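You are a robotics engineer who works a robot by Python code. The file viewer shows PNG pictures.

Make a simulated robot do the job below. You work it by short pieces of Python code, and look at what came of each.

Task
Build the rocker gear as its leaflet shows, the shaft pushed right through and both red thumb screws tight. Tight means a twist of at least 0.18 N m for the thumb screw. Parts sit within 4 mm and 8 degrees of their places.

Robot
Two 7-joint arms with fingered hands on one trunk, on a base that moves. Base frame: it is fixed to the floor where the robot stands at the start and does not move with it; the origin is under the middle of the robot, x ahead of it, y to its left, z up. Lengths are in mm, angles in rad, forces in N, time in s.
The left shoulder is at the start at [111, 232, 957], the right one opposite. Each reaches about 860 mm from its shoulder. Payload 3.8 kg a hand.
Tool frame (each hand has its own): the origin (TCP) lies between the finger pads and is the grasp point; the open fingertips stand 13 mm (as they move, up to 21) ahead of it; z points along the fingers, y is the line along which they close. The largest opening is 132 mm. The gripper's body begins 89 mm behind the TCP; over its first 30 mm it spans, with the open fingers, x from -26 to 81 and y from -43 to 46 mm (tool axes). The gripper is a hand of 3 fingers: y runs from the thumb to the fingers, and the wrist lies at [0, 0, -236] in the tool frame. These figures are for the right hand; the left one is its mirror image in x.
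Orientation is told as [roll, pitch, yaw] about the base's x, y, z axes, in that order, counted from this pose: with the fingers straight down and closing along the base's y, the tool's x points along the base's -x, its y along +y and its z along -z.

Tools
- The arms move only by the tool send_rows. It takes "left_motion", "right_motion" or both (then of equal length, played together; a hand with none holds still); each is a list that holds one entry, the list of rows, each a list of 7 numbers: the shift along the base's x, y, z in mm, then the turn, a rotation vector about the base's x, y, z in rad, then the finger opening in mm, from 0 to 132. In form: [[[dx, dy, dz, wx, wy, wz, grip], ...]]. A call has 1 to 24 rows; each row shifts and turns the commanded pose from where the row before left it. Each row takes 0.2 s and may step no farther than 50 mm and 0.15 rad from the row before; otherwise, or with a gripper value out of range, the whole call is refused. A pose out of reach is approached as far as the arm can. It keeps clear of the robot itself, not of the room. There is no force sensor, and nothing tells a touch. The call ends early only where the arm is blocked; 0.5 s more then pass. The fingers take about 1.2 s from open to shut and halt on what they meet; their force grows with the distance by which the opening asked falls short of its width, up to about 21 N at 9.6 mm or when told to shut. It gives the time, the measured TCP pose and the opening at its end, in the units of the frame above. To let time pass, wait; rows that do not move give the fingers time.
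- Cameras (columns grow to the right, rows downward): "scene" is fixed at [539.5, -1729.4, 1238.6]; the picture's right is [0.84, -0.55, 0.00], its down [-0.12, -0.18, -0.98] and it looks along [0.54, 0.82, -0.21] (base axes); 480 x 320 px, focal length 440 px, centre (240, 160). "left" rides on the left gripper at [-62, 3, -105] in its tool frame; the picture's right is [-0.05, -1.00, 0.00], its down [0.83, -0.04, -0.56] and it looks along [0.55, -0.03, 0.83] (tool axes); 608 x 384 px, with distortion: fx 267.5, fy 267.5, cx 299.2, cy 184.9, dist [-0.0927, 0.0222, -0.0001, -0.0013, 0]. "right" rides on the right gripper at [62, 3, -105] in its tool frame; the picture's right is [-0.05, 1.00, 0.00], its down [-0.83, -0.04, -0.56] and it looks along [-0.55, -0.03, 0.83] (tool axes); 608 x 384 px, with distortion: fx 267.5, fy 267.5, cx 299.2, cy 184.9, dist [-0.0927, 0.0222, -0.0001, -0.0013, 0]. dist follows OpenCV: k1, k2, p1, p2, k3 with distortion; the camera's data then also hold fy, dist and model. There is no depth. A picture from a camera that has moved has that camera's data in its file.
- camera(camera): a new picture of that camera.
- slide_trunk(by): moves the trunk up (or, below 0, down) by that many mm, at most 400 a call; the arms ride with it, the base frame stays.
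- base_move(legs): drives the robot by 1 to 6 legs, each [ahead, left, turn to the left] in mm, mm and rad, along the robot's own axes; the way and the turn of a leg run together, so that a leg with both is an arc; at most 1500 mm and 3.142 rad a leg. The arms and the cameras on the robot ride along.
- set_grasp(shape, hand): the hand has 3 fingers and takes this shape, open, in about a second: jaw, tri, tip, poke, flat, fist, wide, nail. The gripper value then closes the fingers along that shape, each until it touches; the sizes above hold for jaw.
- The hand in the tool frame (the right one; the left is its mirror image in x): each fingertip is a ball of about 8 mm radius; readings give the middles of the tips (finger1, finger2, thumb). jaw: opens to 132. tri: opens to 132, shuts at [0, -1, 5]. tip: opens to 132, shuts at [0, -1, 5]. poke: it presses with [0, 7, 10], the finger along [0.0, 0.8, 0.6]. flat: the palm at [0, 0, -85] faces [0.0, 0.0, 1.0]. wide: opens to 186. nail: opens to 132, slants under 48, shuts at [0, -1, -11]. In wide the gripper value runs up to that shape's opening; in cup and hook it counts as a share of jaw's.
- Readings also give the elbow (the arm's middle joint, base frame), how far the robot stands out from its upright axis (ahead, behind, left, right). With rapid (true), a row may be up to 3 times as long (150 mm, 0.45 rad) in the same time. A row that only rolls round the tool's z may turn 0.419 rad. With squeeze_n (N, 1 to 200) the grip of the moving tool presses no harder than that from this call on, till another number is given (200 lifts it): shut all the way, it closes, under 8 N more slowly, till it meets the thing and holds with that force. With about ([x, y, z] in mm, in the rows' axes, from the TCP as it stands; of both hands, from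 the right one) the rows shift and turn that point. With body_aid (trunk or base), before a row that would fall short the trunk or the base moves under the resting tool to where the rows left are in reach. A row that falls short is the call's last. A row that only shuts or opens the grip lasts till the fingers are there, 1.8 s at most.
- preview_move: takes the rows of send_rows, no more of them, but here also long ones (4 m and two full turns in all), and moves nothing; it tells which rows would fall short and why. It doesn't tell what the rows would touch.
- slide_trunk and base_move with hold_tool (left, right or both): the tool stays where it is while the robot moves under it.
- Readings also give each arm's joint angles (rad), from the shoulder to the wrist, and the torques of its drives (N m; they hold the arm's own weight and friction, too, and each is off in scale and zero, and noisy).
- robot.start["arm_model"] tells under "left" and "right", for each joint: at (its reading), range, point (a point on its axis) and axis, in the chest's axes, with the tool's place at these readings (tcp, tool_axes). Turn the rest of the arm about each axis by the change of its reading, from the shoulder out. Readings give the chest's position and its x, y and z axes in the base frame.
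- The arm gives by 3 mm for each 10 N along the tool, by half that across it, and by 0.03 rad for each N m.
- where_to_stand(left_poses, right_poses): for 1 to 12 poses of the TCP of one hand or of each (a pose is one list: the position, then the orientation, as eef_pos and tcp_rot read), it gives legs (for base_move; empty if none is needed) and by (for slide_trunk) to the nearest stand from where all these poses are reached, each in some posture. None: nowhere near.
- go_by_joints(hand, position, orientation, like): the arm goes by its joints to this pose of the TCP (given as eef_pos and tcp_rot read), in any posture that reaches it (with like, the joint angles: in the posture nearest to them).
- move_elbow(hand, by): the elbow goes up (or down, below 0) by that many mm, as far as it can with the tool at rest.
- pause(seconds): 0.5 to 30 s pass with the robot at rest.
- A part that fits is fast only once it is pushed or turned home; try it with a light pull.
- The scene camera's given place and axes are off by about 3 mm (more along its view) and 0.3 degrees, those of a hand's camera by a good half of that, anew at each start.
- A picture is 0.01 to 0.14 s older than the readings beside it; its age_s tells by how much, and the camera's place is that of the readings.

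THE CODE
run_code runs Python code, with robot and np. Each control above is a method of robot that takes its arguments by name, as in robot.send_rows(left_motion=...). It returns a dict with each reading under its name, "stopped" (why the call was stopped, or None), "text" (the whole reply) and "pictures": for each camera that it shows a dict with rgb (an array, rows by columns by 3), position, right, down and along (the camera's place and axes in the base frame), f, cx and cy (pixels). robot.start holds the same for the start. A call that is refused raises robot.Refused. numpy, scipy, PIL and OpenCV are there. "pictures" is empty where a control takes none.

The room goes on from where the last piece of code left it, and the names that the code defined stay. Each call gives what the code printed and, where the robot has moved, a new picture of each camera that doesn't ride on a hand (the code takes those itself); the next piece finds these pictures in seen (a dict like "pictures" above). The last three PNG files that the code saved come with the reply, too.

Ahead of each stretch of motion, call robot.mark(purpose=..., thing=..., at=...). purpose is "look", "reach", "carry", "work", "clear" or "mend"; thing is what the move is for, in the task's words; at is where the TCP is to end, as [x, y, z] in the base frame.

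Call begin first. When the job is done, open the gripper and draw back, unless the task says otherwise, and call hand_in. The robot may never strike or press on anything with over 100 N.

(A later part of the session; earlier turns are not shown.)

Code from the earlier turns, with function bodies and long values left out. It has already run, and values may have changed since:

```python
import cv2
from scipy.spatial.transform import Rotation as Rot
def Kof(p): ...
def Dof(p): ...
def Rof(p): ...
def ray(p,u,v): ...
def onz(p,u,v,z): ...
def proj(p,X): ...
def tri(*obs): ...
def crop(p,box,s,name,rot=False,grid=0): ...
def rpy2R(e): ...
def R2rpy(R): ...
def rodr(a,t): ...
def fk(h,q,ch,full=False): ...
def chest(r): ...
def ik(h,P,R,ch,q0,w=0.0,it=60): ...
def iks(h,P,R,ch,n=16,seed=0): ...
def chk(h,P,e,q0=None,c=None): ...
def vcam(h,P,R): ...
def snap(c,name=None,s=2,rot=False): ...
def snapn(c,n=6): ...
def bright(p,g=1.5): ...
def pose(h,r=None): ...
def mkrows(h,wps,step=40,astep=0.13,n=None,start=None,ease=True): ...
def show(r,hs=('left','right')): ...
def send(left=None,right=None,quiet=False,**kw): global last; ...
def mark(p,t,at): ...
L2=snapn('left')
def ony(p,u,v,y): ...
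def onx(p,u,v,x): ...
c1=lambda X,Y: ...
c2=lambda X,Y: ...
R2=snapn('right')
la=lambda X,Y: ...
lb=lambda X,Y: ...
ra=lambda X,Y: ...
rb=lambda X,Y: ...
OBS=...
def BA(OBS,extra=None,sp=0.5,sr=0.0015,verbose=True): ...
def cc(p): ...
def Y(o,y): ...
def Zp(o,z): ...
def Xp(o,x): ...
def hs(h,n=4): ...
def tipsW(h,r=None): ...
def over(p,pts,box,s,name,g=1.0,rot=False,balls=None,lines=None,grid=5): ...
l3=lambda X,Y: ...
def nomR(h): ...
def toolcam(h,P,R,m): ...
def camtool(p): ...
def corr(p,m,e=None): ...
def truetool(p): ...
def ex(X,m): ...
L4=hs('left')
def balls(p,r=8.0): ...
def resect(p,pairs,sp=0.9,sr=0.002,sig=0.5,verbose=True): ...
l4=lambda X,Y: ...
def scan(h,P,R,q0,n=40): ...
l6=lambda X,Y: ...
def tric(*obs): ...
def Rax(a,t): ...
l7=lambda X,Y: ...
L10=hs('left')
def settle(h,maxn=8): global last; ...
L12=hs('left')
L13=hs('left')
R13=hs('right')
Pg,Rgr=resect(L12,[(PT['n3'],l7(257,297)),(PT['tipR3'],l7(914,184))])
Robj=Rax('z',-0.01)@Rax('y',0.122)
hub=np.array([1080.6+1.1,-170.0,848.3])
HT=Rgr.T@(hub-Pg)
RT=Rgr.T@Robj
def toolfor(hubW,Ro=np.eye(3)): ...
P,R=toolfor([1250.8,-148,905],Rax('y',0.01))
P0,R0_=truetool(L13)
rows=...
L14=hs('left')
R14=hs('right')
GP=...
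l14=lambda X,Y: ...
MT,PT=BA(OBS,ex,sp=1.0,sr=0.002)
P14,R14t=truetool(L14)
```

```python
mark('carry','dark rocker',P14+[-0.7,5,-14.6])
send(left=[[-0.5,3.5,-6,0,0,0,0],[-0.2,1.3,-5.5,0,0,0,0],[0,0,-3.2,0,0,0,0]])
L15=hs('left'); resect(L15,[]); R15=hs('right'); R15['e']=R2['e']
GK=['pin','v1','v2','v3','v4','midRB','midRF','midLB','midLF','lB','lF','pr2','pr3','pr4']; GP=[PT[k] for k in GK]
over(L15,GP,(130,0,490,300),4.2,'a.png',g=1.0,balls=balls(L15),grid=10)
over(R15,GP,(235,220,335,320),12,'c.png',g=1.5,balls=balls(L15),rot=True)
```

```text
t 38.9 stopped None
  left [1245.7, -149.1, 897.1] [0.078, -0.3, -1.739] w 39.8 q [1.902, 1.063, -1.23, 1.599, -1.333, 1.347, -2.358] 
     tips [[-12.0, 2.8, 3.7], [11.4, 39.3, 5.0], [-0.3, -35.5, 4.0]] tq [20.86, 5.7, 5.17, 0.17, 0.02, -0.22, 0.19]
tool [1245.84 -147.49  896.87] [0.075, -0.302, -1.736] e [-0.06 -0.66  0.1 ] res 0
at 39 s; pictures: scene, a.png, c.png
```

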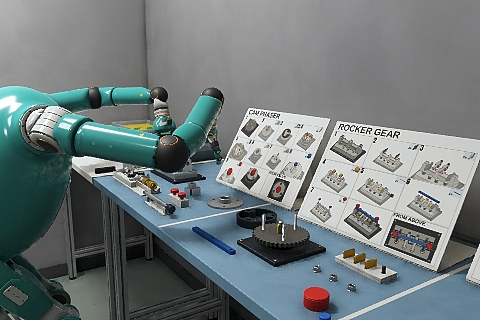

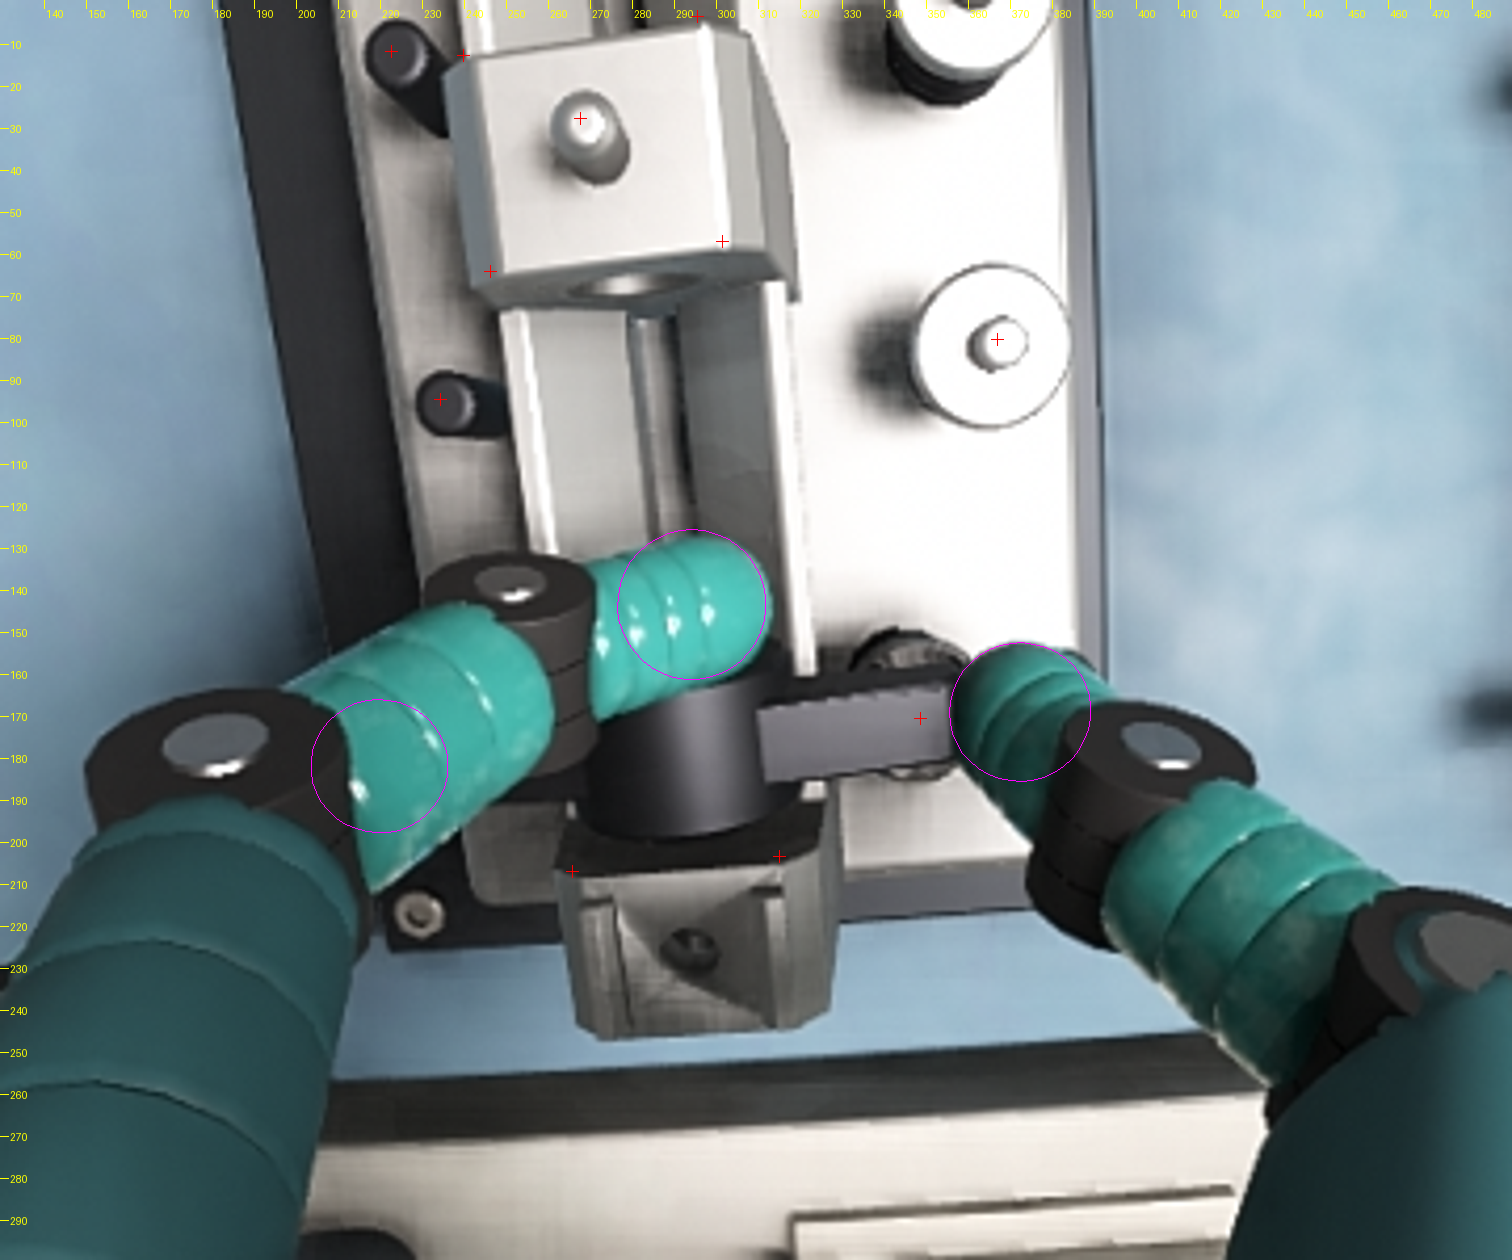

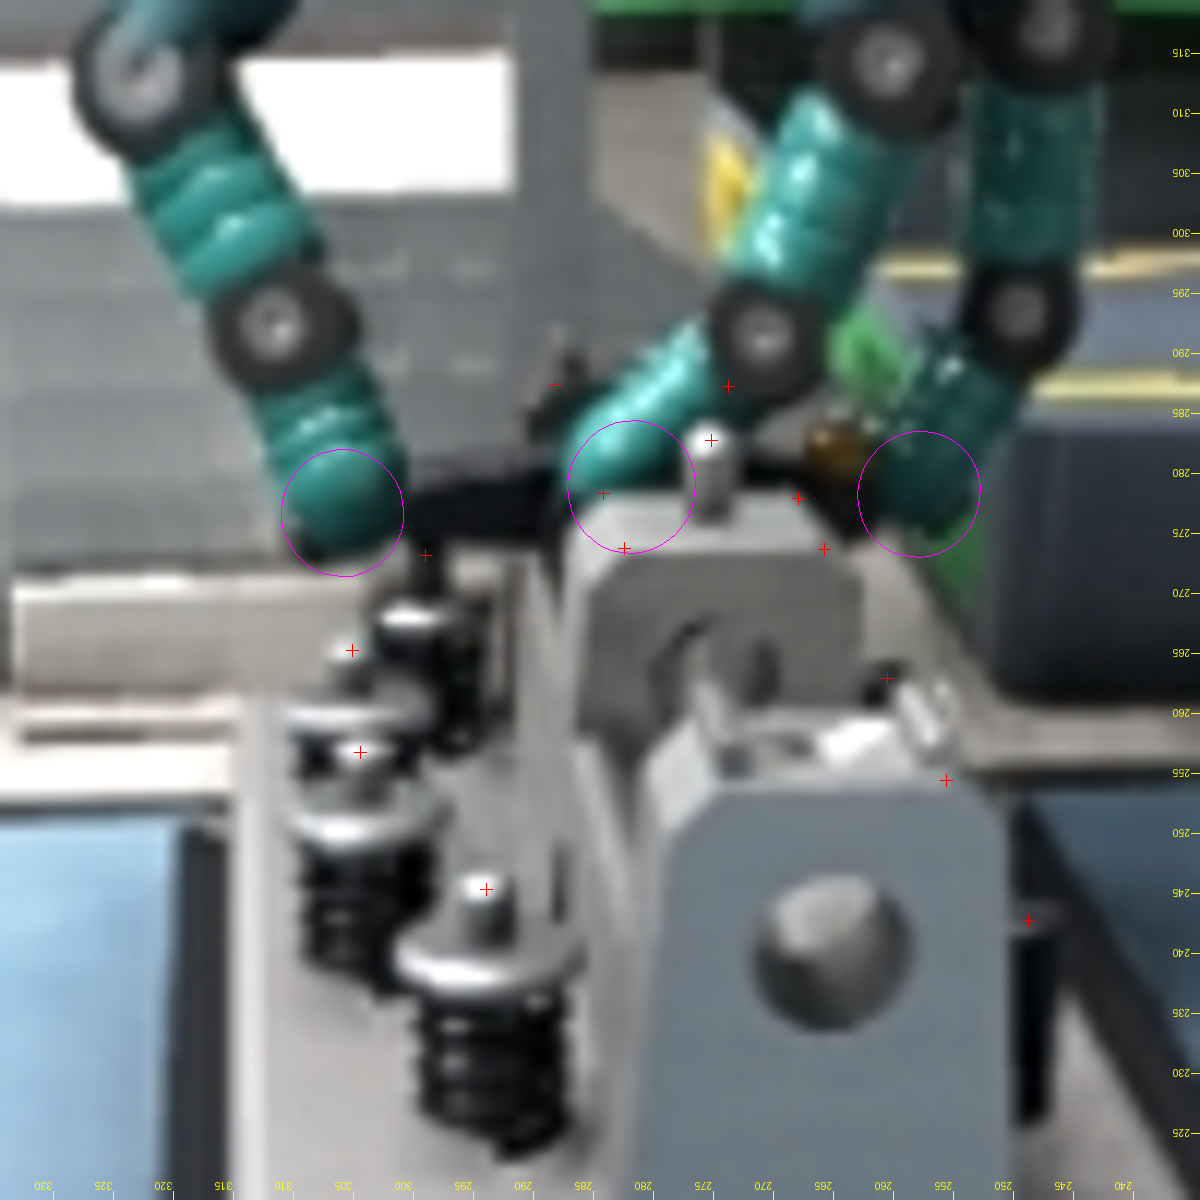

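```python
u14=lambda X,Y:(130+X/4.2,Y/4.2)
P15,R15t=resect(L15,[(PT['pin'],u14(585,127)),(PT['v2'],u14(1004,340)),(PT['pr2'],u14(445,405)),(PT['pr3'],u14(396,53)),(PT['midLB'],u14(495,279)),(PT['midLF'],u14(727,250)),(PT['lB'],u14(578,879)),(PT['lF'],u14(785,864)),(PT['scrBL'],u14(419,913))])
h=P15+R15t@HT; print('hub',h, Rot.from_matrix(R15t@RT).as_rotvec())
print('arm top',Zp((L15,*u14(760,711)),h[2]+7.8),Zp((L15,*u14(766,782)),h[2]+7.8),'hub edge',Zp((L15,*u14(680,836)),h[2]+13.2))
```

```text
tool [1246.36 -148.15  896.55] [0.076, -0.3, -1.737] e [ 0.47 -1.32 -0.22] res 1.057445227588488
hub [1250.42 -144.99  887.51] [-0.    0.01  0.01]
arm top [1241.06 -148.36  895.31] [1241.09 -140.08  895.31] hub edge [1250.89 -136.24  900.71]
at 39 s; pictures: none, as the robot has not moved
```

```python
send(left=[[0.4,2.8,0.3,0,0,0,0]])
L16=hs('left'); resect(L16,[])
def track(p0,p1,keys,rad=7,search=14,verbose=True):
    """find map points in p1 by matching patches from p0 (whose pose is known)"""
    g0=cv2.cvtColor(p0['rgb'],cv2.COLOR_RGB2GRAY).astype(np.float32); g1=cv2.cvtColor(p1['rgb'],cv2.COLOR_RGB2GRAY).astype(np.float32)
    c0=cc(p0); c1_=cc(p1); out=[]
    for k in keys:
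        X=PT[k] if isinstance(k,str) else np.array(k)
        a=proj(c0,X)[0]; b=proj(c1_,X)[0]
        if min(*a,*b)<rad+2 or max(a[1],b[1])>380-rad: continue
        q=np.array([X+[4,4,0],X+[-4,4,0],X+[4,-4,0],X+[-4,-4,0]])
        H=cv2.getPerspectiveTransform((proj(c0,q)-.5).astype(np.float32),(proj(c1_,q)-.5).astype(np.float32))
        w=cv2.warpPerspective(g0,H,(608,384),flags=cv2.INTER_CUBIC)
        t=cv2.getRectSubPix(w,(2*rad+1,2*rad+1),tuple(map(float,b-.5))); s=cv2.getRectSubPix(g1,(2*(rad+search)+1,)*2,tuple(map(float,b-.5)))
        m=cv2.matchTemplate(s,t,cv2.TM_CCOEFF_NORMED); j,i=np.unravel_index(m.argmax(),m.shape)
        if m[j,i]<0.8 or min(i,j)==0 or max(i,j)==2*search: continue
        di=0.5*(m[j,i-1]-m[j,i+1])/(m[j,i-1]-2*m[j,i]+m[j,i+1]); dj=0.5*(m[j-1,i]-m[j+1,i])/(m[j-1,i]-2*m[j,i]+m[j+1,i])
        d=np.array([i+di-search,j+dj-search]); out.append((X,b+d,k,d,m[j,i]))
    if out:
        med=np.median([o[3] for o in out],0); out=[o for o in out if np.linalg.norm(o[3]-med)<2.5]
    if verbose: print('tracked',[(o[2] if isinstance(o[2],str) else '*',o[3].round(1).tolist()) for o in out])
    return [(o[0],o[1]) for o in out]
P16,R16t=resect(L16,track(L15,L16,['pin','v2','pr2','pr3','midLB','midLF','lB','lF','scrBL']))
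h=P16+R16t@HT; print('hub',h, Rot.from_matrix(R16t@RT).as_rotvec())
over(L16,GP,(130,0,490,300),4.2,'a.png',g=1.0,grid=10)
```

```text
t 39.4 stopped None
  left [1245.9, -145.7, 899.0] [0.078, -0.3, -1.739] w 40.5 q [1.901, 1.07, -1.227, 1.6, -1.33, 1.349, -2.365] 
     tips [[-12.5, 2.0, 4.1], [11.4, 39.3, 5.0], [-0.3, -35.5, 4.0]] tq [20.52, 6.96, 4.98, -0.92, -0.15, 0.12, 0.09]
tool [1244.8  -144.81  897.16] [0.076, -0.301, -1.738] e [ 0.45 -0.37  0.76] res 0
tracked [('pin', [4.3, 1.2]), ('v2', [3.3, 1.1]), ('pr2', [3.1, 0.9]), ('midLB', [3.9, 1.0]), ('midLF', [3.9, 1.2]), ('lB', [3.3, 0.8]), ('lF', [3.4, 0.9])]
tool [1246.27 -145.39  897.24] [0.076, -0.301, -1.738] e [ 1.93 -0.95  0.84] res 0.12289237580574763
hub [1250.33 -142.24  888.19] [-0.01  0.01  0.  ]
at 39 s; pictures: scene, a.png
```

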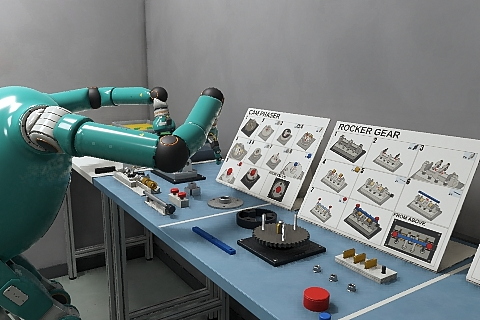

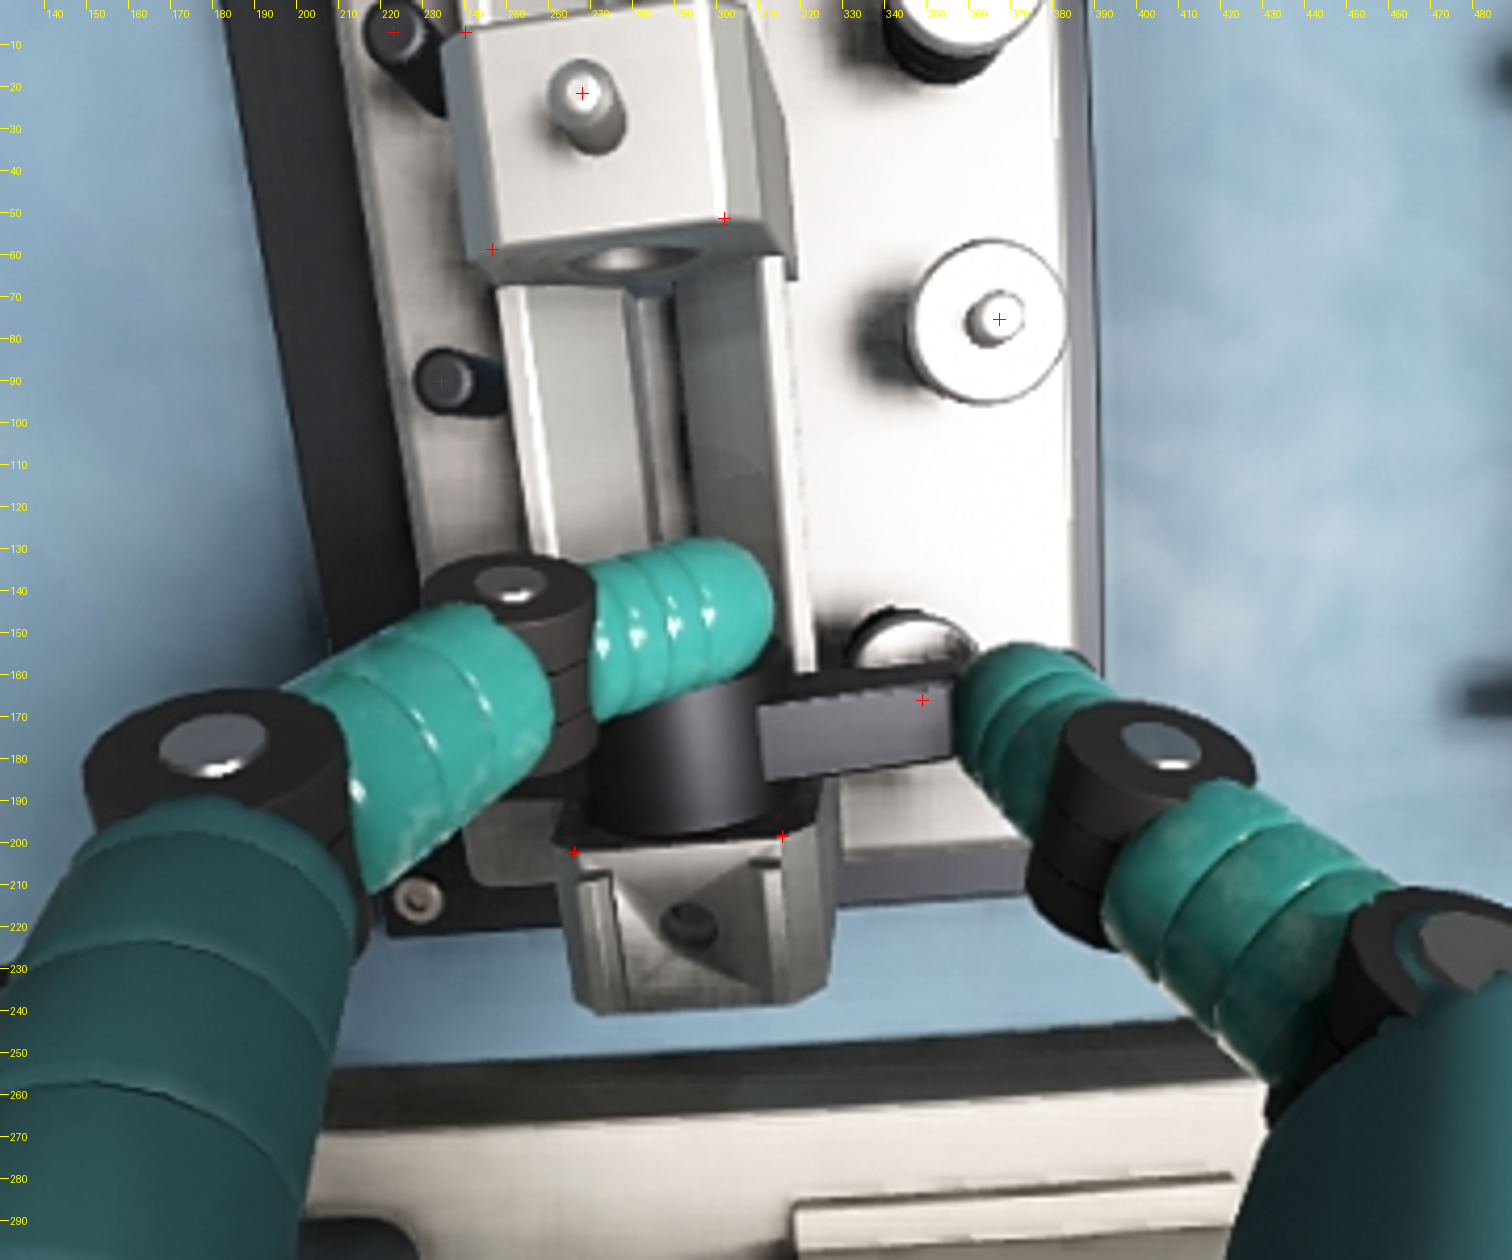

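```python
mark('clear','dark rocker',P16+[0,-3,40])
send(left=[[0,0,0,0,0,0,76],[0,-1,6,0,0,0,76],[-1,-2,16,0,0,0,76],[-4,-3,20,0,0,0,76]])
L17=hs('left'); resect(L17,[],verbose=False); resect(L17,track(L14,L17,['pin','v2','v3','pr2','pr3','midLB','midLF','lB','lF','scrBL']))
over(L17,GP,(160,30,440,260),5.4,'a.png',g=1.2,grid=10)
R17=hs('right'); R17['e']=R2['e']; over(R17,GP,(235,220,335,320),10,'c.png',g=1.5,rot=True)
```

```text
t 41.5 stopped None
  left [1239.4, -149.1, 940.2] [0.078, -0.298, -1.739] w 79.0 q [1.986, 1.084, -1.222, 1.6, -1.274, 1.407, -2.339] 
     tips [[-12.3, 45.8, 4.3], [11.7, 45.8, 4.8], [0.5, -46.8, 3.6]] tq [19.68, 5.86, 5.32, -0.34, 0.1, -0.24, 0.0]
tracked [('pin', [1.8, 1.6]), ('v2', [1.7, 1.4]), ('v3', [1.7, 1.1]), ('pr2', [1.4, 1.2]), ('pr3', [1.3, 1.5]), ('midLB', [1.8, 1.2]), ('midLF', [2.8, 1.5]), ('lB', [1.3, 1.0]), ('lF', [1.9, 1.0]), ('scrBL', [1.2, 0.7])]
tool [1240.88 -149.61  939.17] [0.077, -0.3, -1.738] e [ 0.73 -0.93  0.42] res 0.9079730420062333
at 42 s; pictures: scene, a.png, c.png
```

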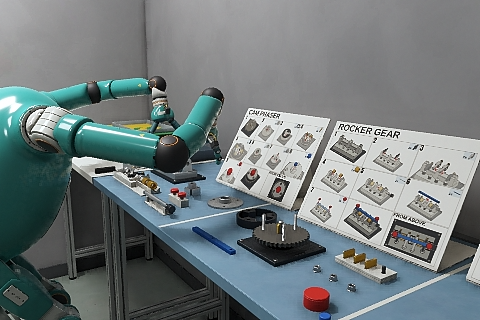

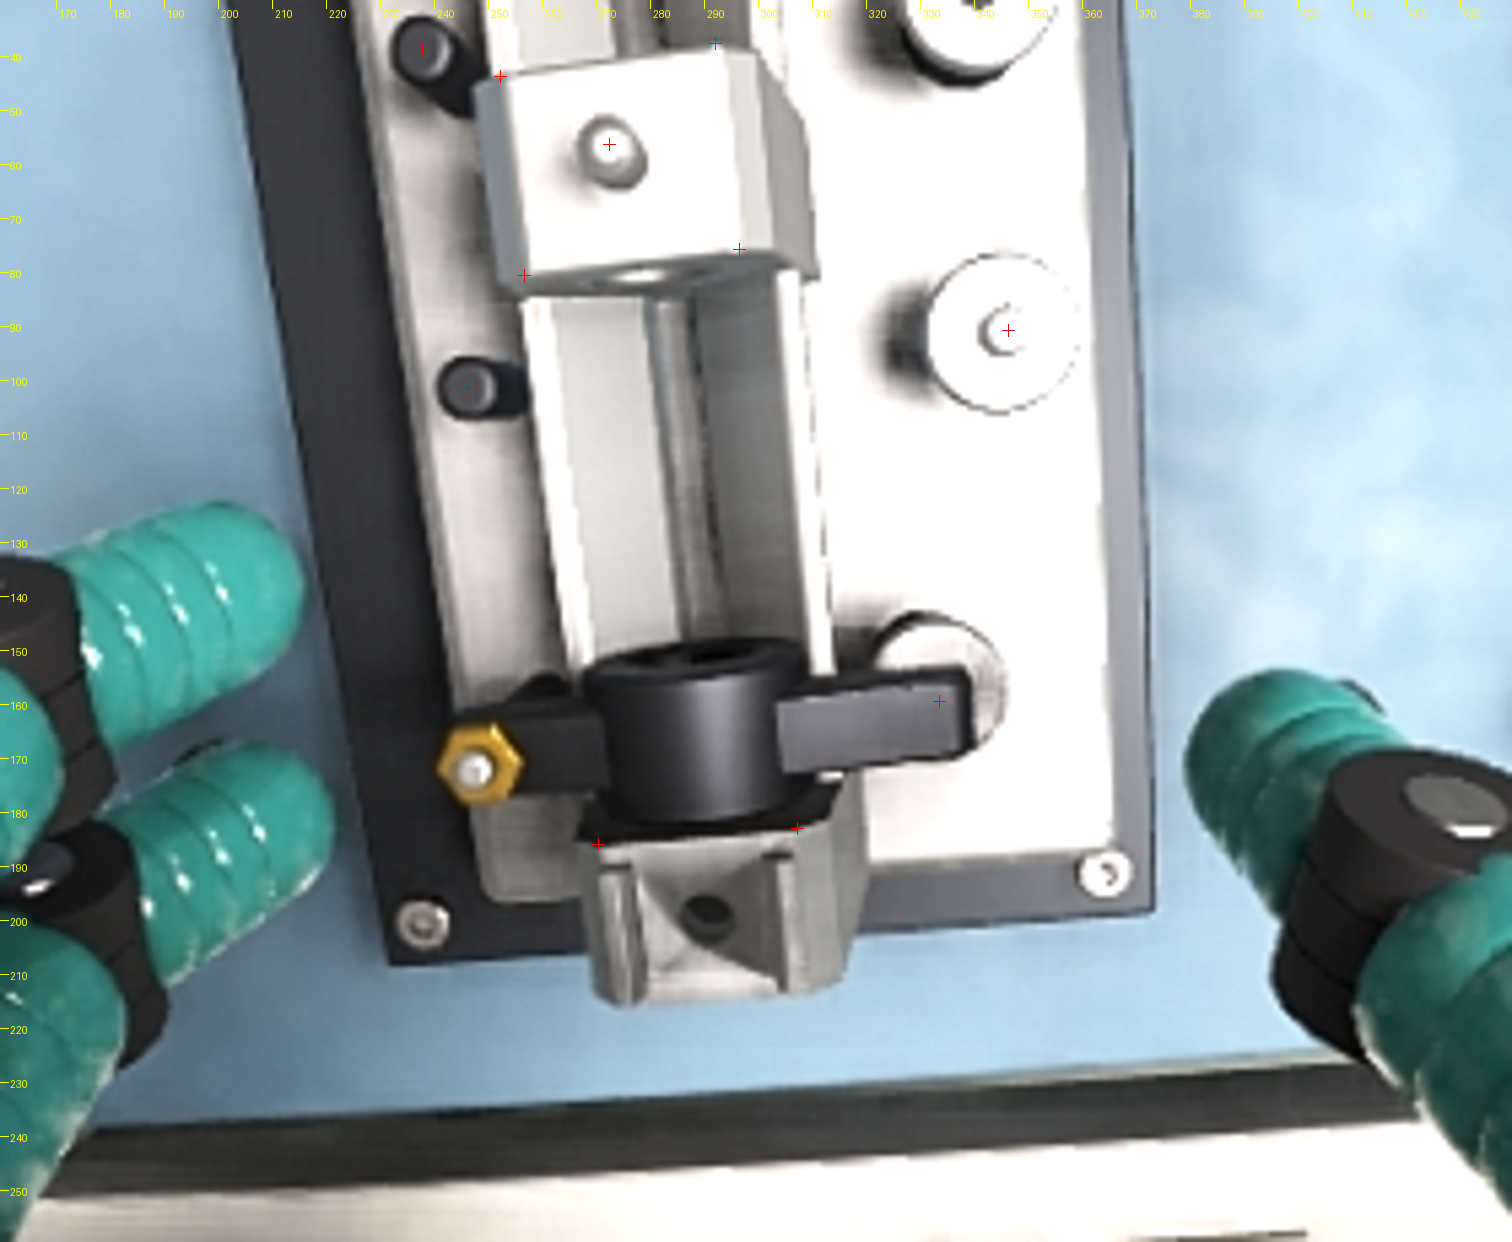

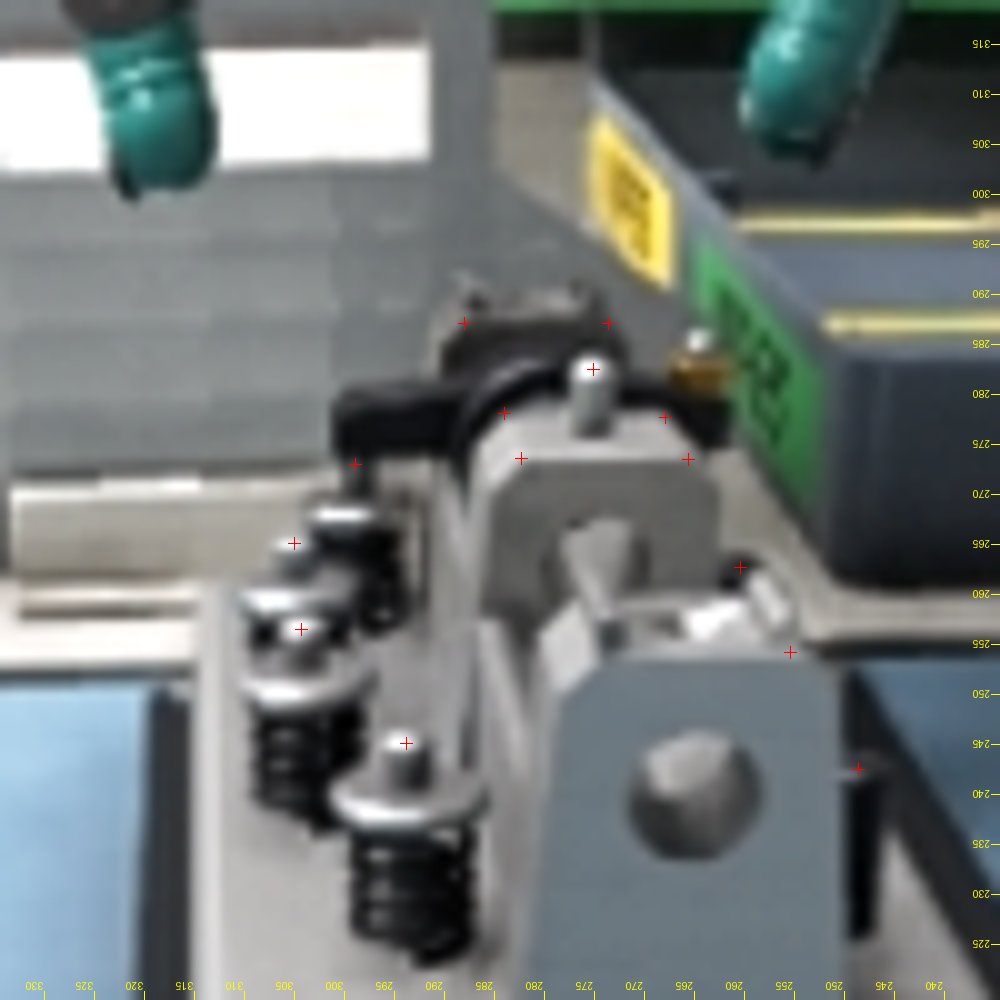

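```python
u17=lambda X,Y:(L17,160+X/5.4,30+Y/5.4)
print('nut',Zp(u17(474,770),901.8),'hub',Zp(u17(700,680),901.5),Zp(u17(700,820),901.5),'tip',Zp(u17(953,682),894),Zp(u17(955,755),894))
def rocker_grasp(y,xf,side,zf=853.4,zr=849.4,xr=1110.4,roll=0.22):
    """side=+1: active finger at tool x=+12, spare on the -y side"""
    D=xr-xf+14; pitch=np.arctan2(zf-zr,D)
    R=Rax('y',pitch)@Rax('x',-side*roll)@rpy2R([0,0,-np.pi/2-side*np.arcsin(12/D)])
    # finger tips are 1 mm farther out than the thumb's
    R=Rax('y',-1.0/D)@R
    mid=np.array([(xf+xr)/2,y,(zf+zr)/2]); return mid-R@np.array([side*6,0,4.8]),R
Pg,Rg=rocker_grasp(-220.3,1048.2,-1); print(Pg,R2rpy(Rg))
rows=mkrows('left',[([1190,-170,945],None,76,30),([1100,-212,915],Rg,76,36),(Pg+[0,0,32],Rg,76,22),(Pg+[0,0,14],Rg,76,12)],start=truetool(L17))
mark('reach','dark rocker',Pg)
send(left=rows)
L18=hs('left'); resect(L18,[]); R18=hs('right'); R18['e']=R2['e']
RK=[PT[k] for k in ['n1','n3','n4','tipR3','tipR4','tipL1']]
over(L18,RK,(150,10,450,290),5,'a.png',g=1.2,balls=balls(L18),grid=10)
```

```text
nut [1275.93 -142.72  901.8 ] hub [1248.94 -150.73  901.5 ] [1250.68 -134.59  901.5 ] tip [1220.49 -146.69  894.  ] [1220.78 -138.    894.  ]
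[1078.59 -215.57  857.41] [-0.    0.22 -1.42]
t 44.1 stopped None
  left [1076.8, -217.6, 872.7] [-0.005, 0.226, -1.421] w 79.0 q [2.15, 0.703, -1.464, 1.93, -1.365, 1.627, -1.333] 
     tips [[-12.3, 45.8, 4.3], [11.7, 45.8, 4.8], [0.5, -46.8, 3.6]] tq [18.37, 5.94, 4.58, -0.72, -0.1, 0.15, 0.0]
tool [1076.96 -216.81  872.71] [-0.006, 0.226, -1.422] e [-0.07 -0.33 -0.01] res 0
at 44 s; pictures: scene, a.png
```

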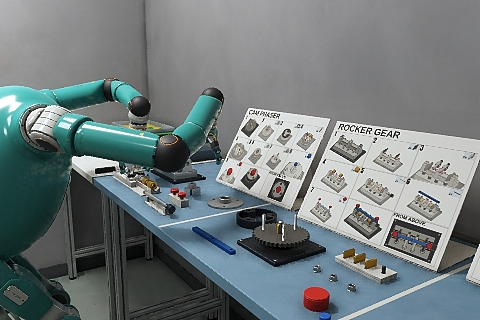

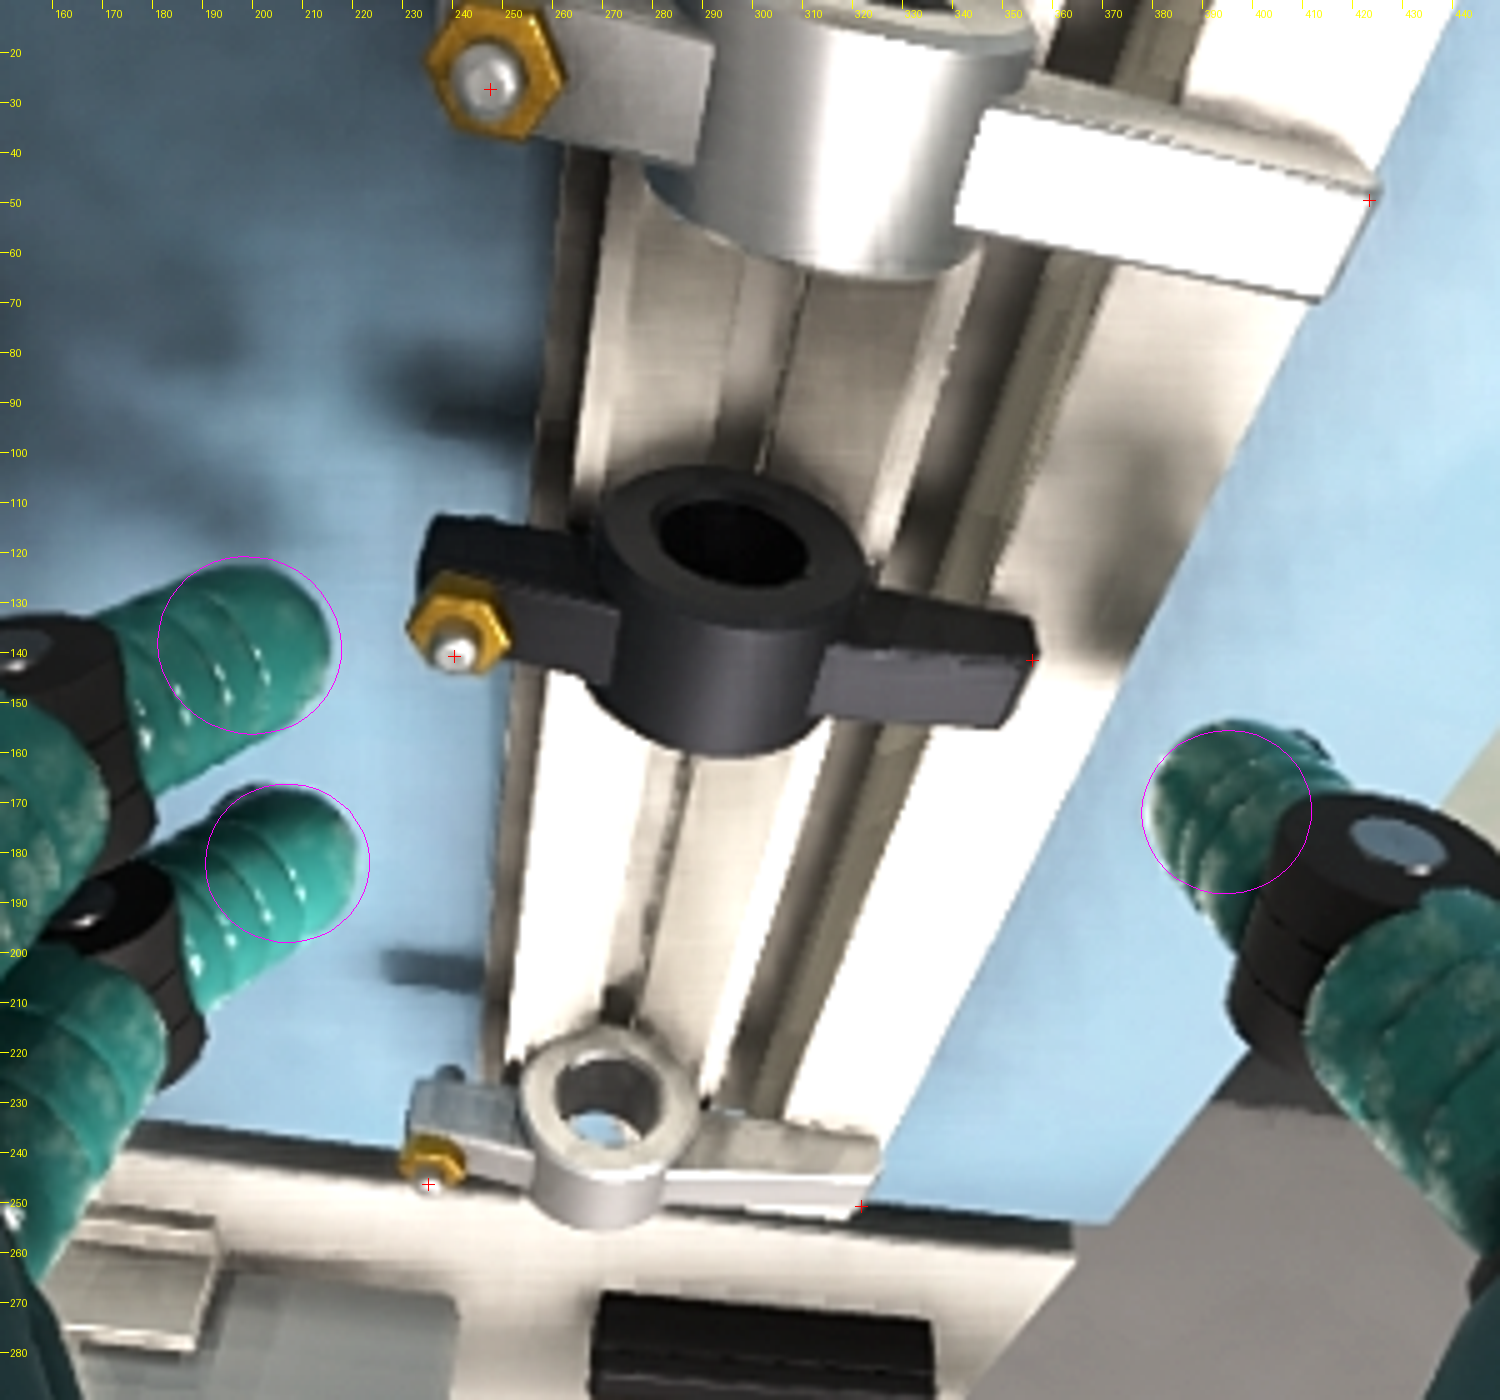

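```python
u18=lambda X,Y:(150+X/5,10+Y/5)
resect(L18,[(PT['n4'],u18(487,85)),(PT['n3'],u18(453,657)),(PT['n1'],u18(429,1183)),(PT['tipR3'],u18(1034,660))])
def delta(p,P,R):
    P0,R0_=truetool(p); return P-P0,Rot.from_matrix(R@R0_.T).as_rotvec()
d,w=delta(L18,Pg,Rg); print(d,w)
send(left=[[d[0],d[1],d[2]*0.6,*w,76],[0,0,d[2]*0.4,0,0,0,71]])
L19=hs('left'); resect(L19,[],verbose=False); resect(L19,track(L18,L19,['n4','n3','n1','tipR3','tipR4']))
print([b[0] for b in balls(L19)]); print(delta(L19,Pg,Rg))
over(L19,RK,(150,10,450,290),5,'a.png',g=1.2,balls=balls(L19),grid=10)
```

```text
tool [1076.83 -216.52  872.47] [-0.006, 0.227, -1.422] e [-0.2  -0.03 -0.25] res 0.33930038378778704
[  1.76   0.96 -15.06] [-0. -0.  0.]
t 45.0 stopped None
  left [1078.8, -215.9, 857.8] [-0.005, 0.226, -1.421] w 68.1 q [2.15, 0.702, -1.494, 1.925, -1.382, 1.599, -1.342] 
     tips [[-11.9, 42.2, 5.5], [11.5, 41.4, 5.1], [0.2, -44.5, 3.7]] tq [19.17, 4.3, 4.87, -0.68, -0.16, 0.15, 0.1]
tracked [('n4', [1.5, -1.7]), ('n3', [1.2, -1.0]), ('tipR4', [1.0, -1.9])]
tool [1080.37 -215.34  857.75] [-0.006, 0.224, -1.421] e [-0.09  0.43  0.59] res 0.2985392674043226
[array([1123.61, -219.25,  849.49]), array([1119.42, -196.9 ,  855.09]), array([1036.21, -221.04,  854.45])]
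(array([-1.78, -0.22, -0.34]), array([-0., -0.,  0.]))
at 45 s; pictures: scene, a.png
```

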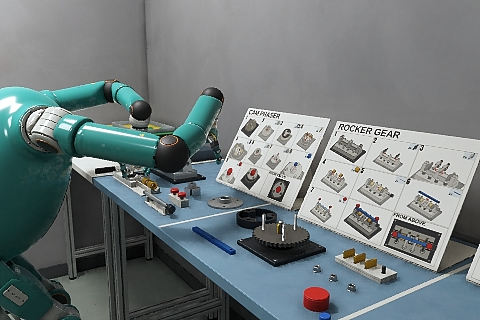

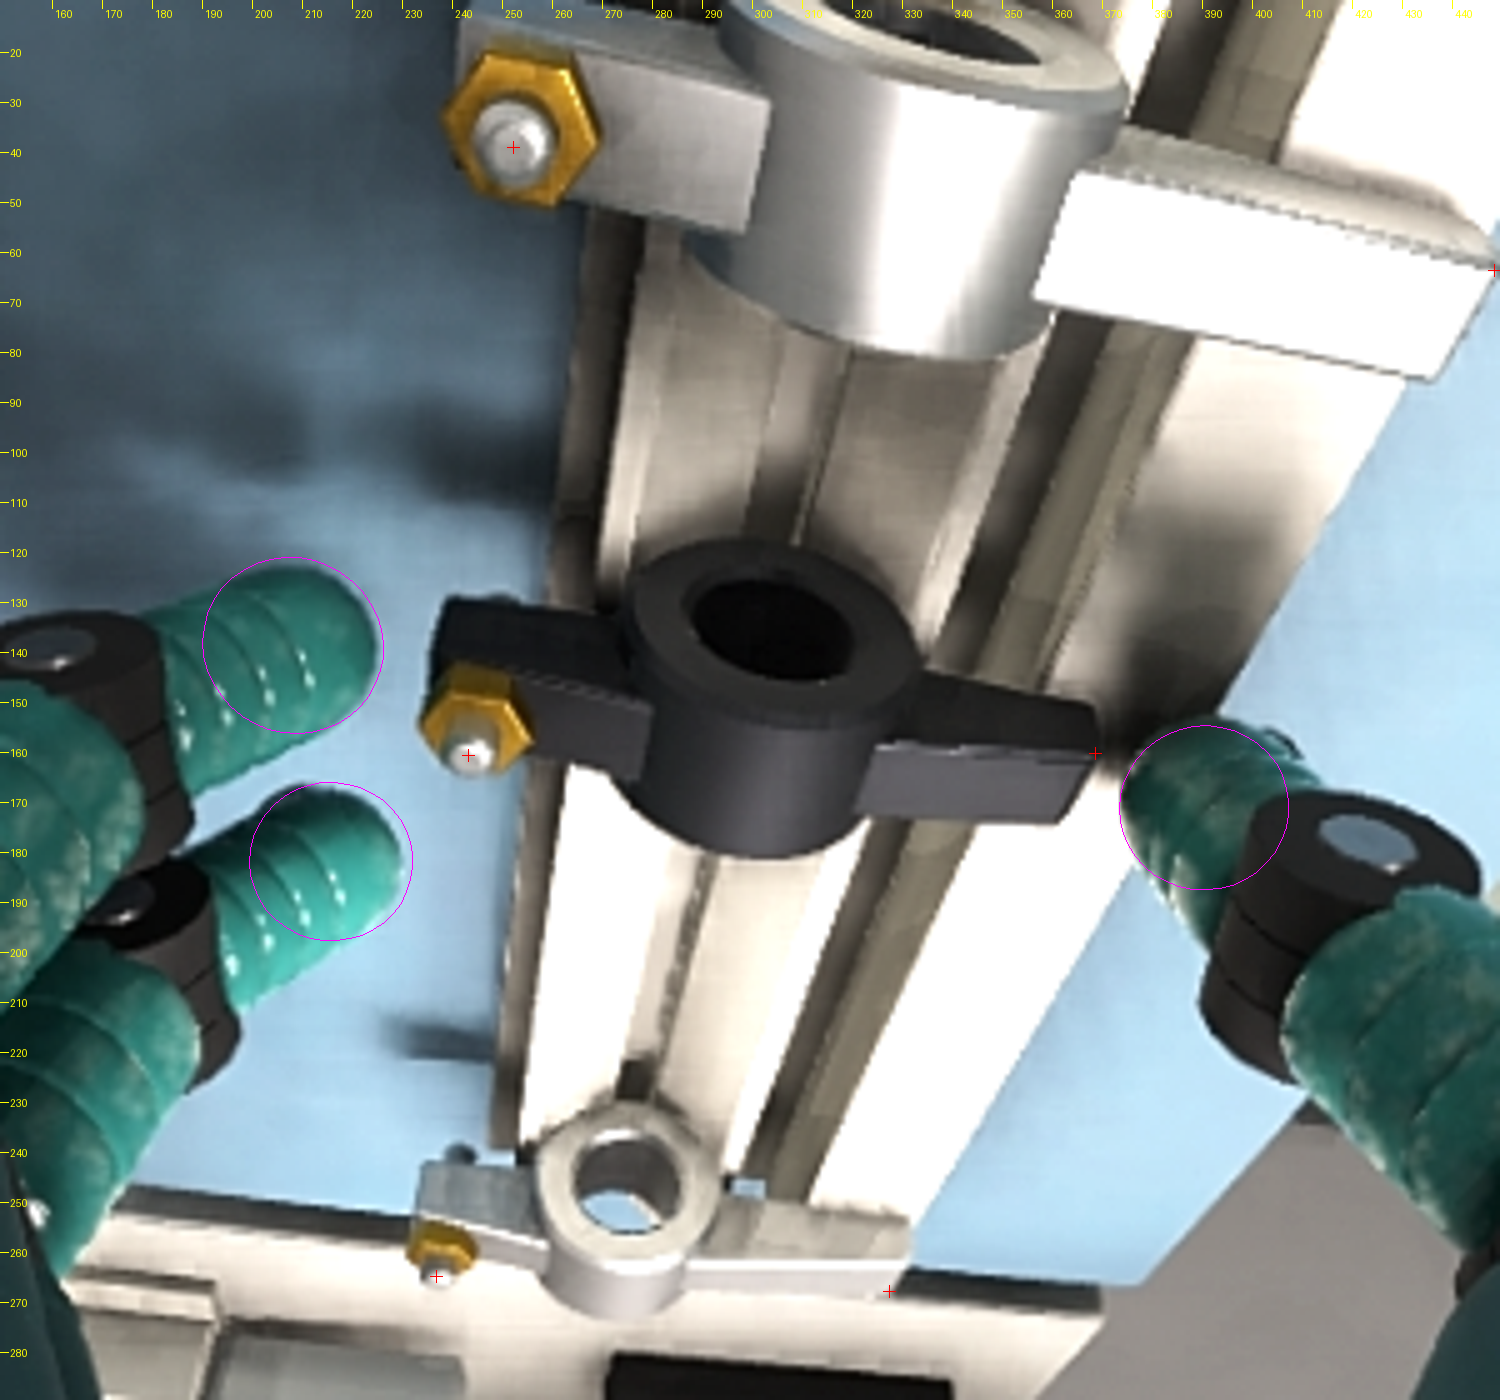

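```python
send(left=[[-1.2,-0.5,-1.3,0,0,0,60],[0,0,0,0,0,0,0]],squeeze_n=8,quiet=True)
settle('left')
L20=hs('left'); resect(L20,[],verbose=False); resect(L20,track(L19,L20,['n4','n3','n1','tipR4']))
print([b[0] for b in balls(L20)])
over(L20,RK,(150,10,450,290),5,'a.png',g=1.2,balls=balls(L20),grid=10)
```

```text
48.8 43.5 [[-12.9, 37.3, 5.2], [11.2, 0.9, 3.4], [0.3, -40.2, 4.4]]
tracked [('n4', [1.5, -1.5]), ('n3', [3.0, -0.6]), ('n1', [1.3, -0.7]), ('tipR4', [1.0, -0.9])]
tool [1078.26 -215.87  856.72] [-0.007, 0.223, -1.424] e [ 0.58 -0.02  0.96] res 1.309332319208039
[array([1116.79, -221.67,  848.55]), array([1077.42, -204.19,  855.88]), array([1038.29, -220.55,  852.76])]
at 49 s; pictures: scene, a.png
```

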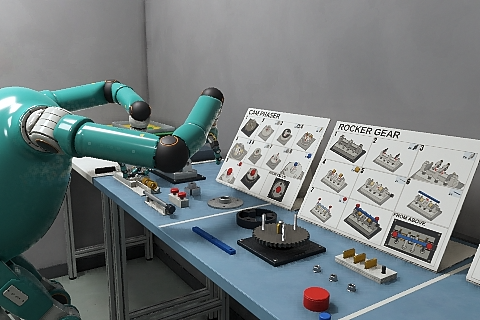

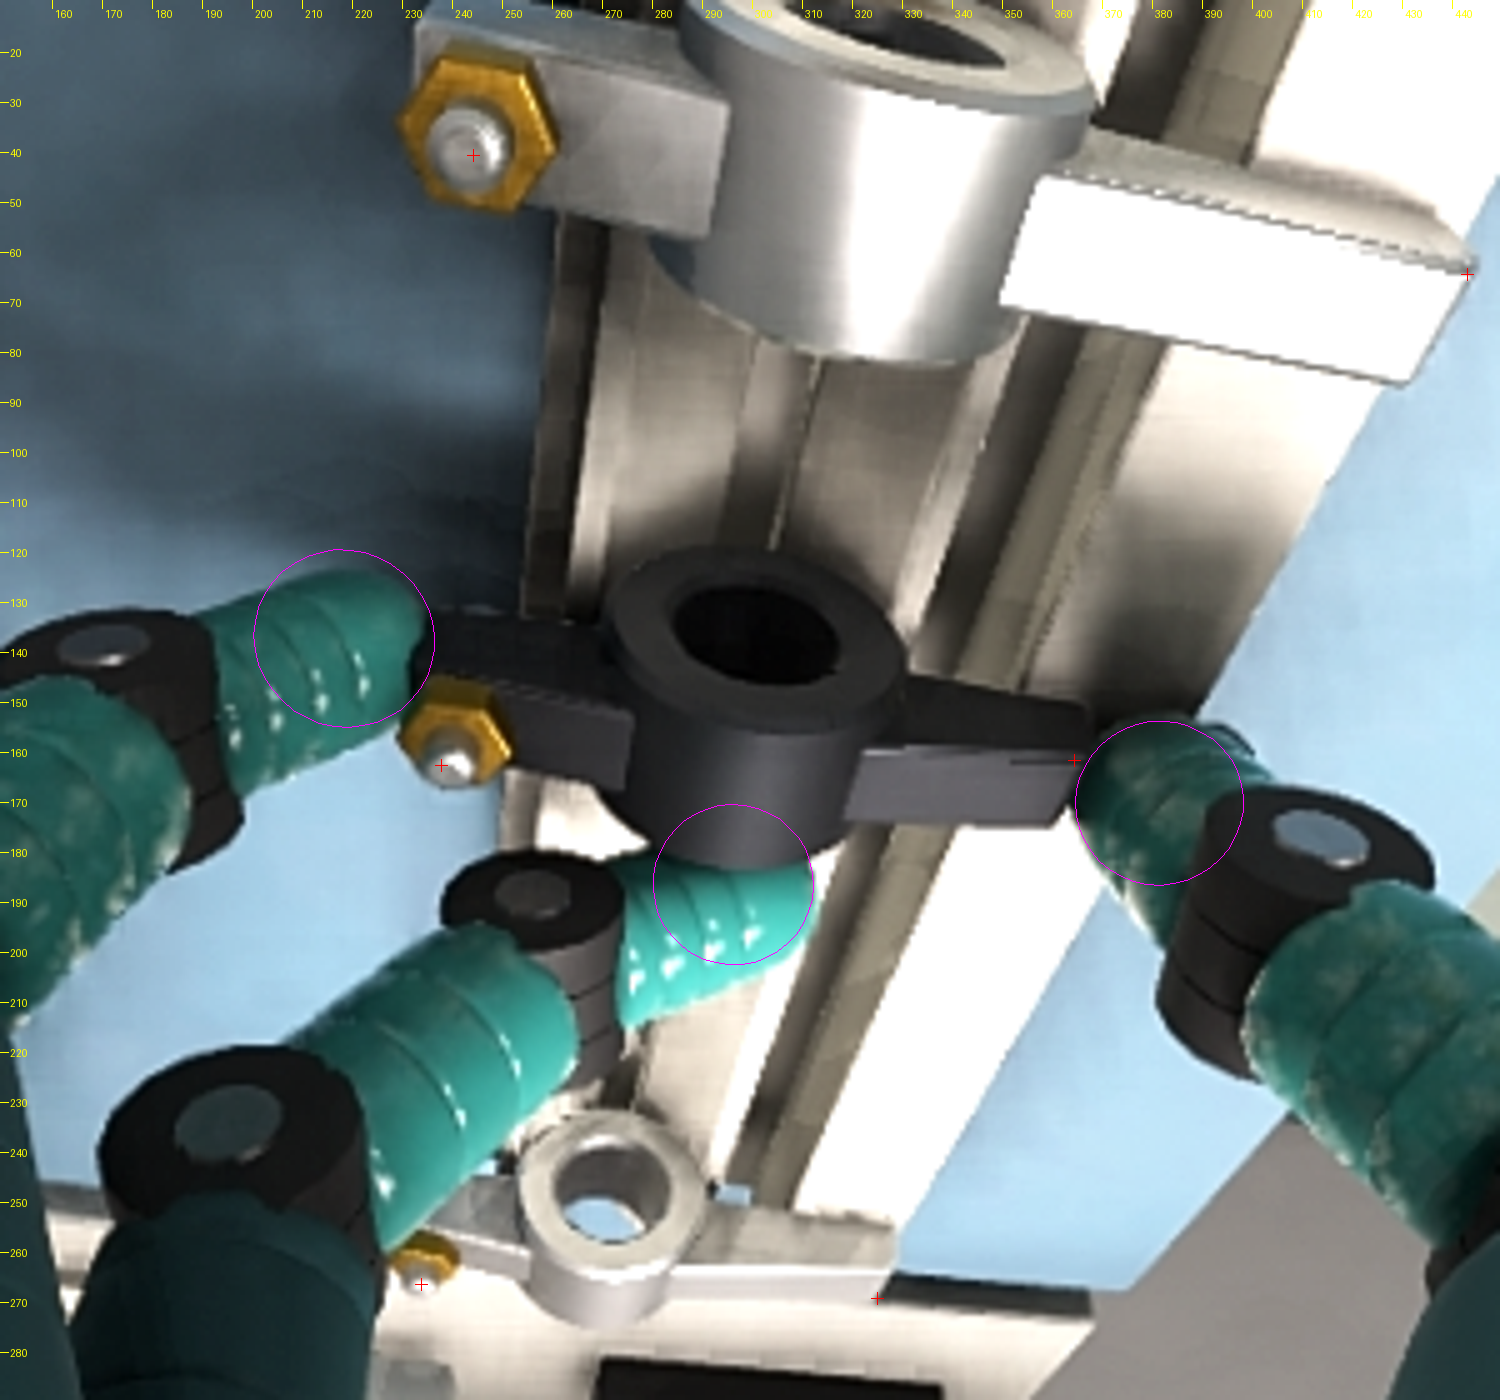

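```python
mark('carry','dark rocker',[1078,-216,890])
send(left=[[0,0,1,0,0,0,0],[0,0,0.5,0,0,0,0],[0,0,1,0,0,0,0],[0,0,3,0,0,0,0],[0,0,8,0,0,0,0],[0,0,14,0,0,0,0]])
L21=hs('left'); resect(L21,[],verbose=False); resect(L21,track(L18,L21,['n4','n1','tipR4']))
print([b[0] for b in balls(L21)])
over(L21,RK,(150,10,450,290),5,'a.png',g=1.2,balls=balls(L21),grid=10)
R21=hs('right'); R21['e']=R2['e']; over(R21,RK,(355,215,445,285),12,'c.png',g=1.8,balls=balls(L21),rot=True)
```

```text
t 50.5 stopped None
  left [1077.7, -217.6, 884.8] [-0.006, 0.224, -1.422] w 24.4 q [2.189, 0.717, -1.456, 1.925, -1.33, 1.637, -1.346] 
     tips [[-12.2, 24.2, 4.0], [12.4, -4.8, 2.2], [-0.4, -23.0, 2.0]] tq [19.62, 4.58, 4.58, -1.04, 0.0, 0.33, 0.03]
tracked [('n4', [1.0, -2.1]), ('tipR4', [3.0, -1.8])]
tool [1078.82 -216.19  884.4 ] [-0.005, 0.225, -1.42] e [ 0.15  0.87 -0.77] res 0.35295006550592234
[array([1104.37, -223.41,  877.66]), array([1072.18, -204.48,  885.05]), array([1056.07, -219.61,  882.48])]
at 52 s; pictures: scene, a.png, c.png
```

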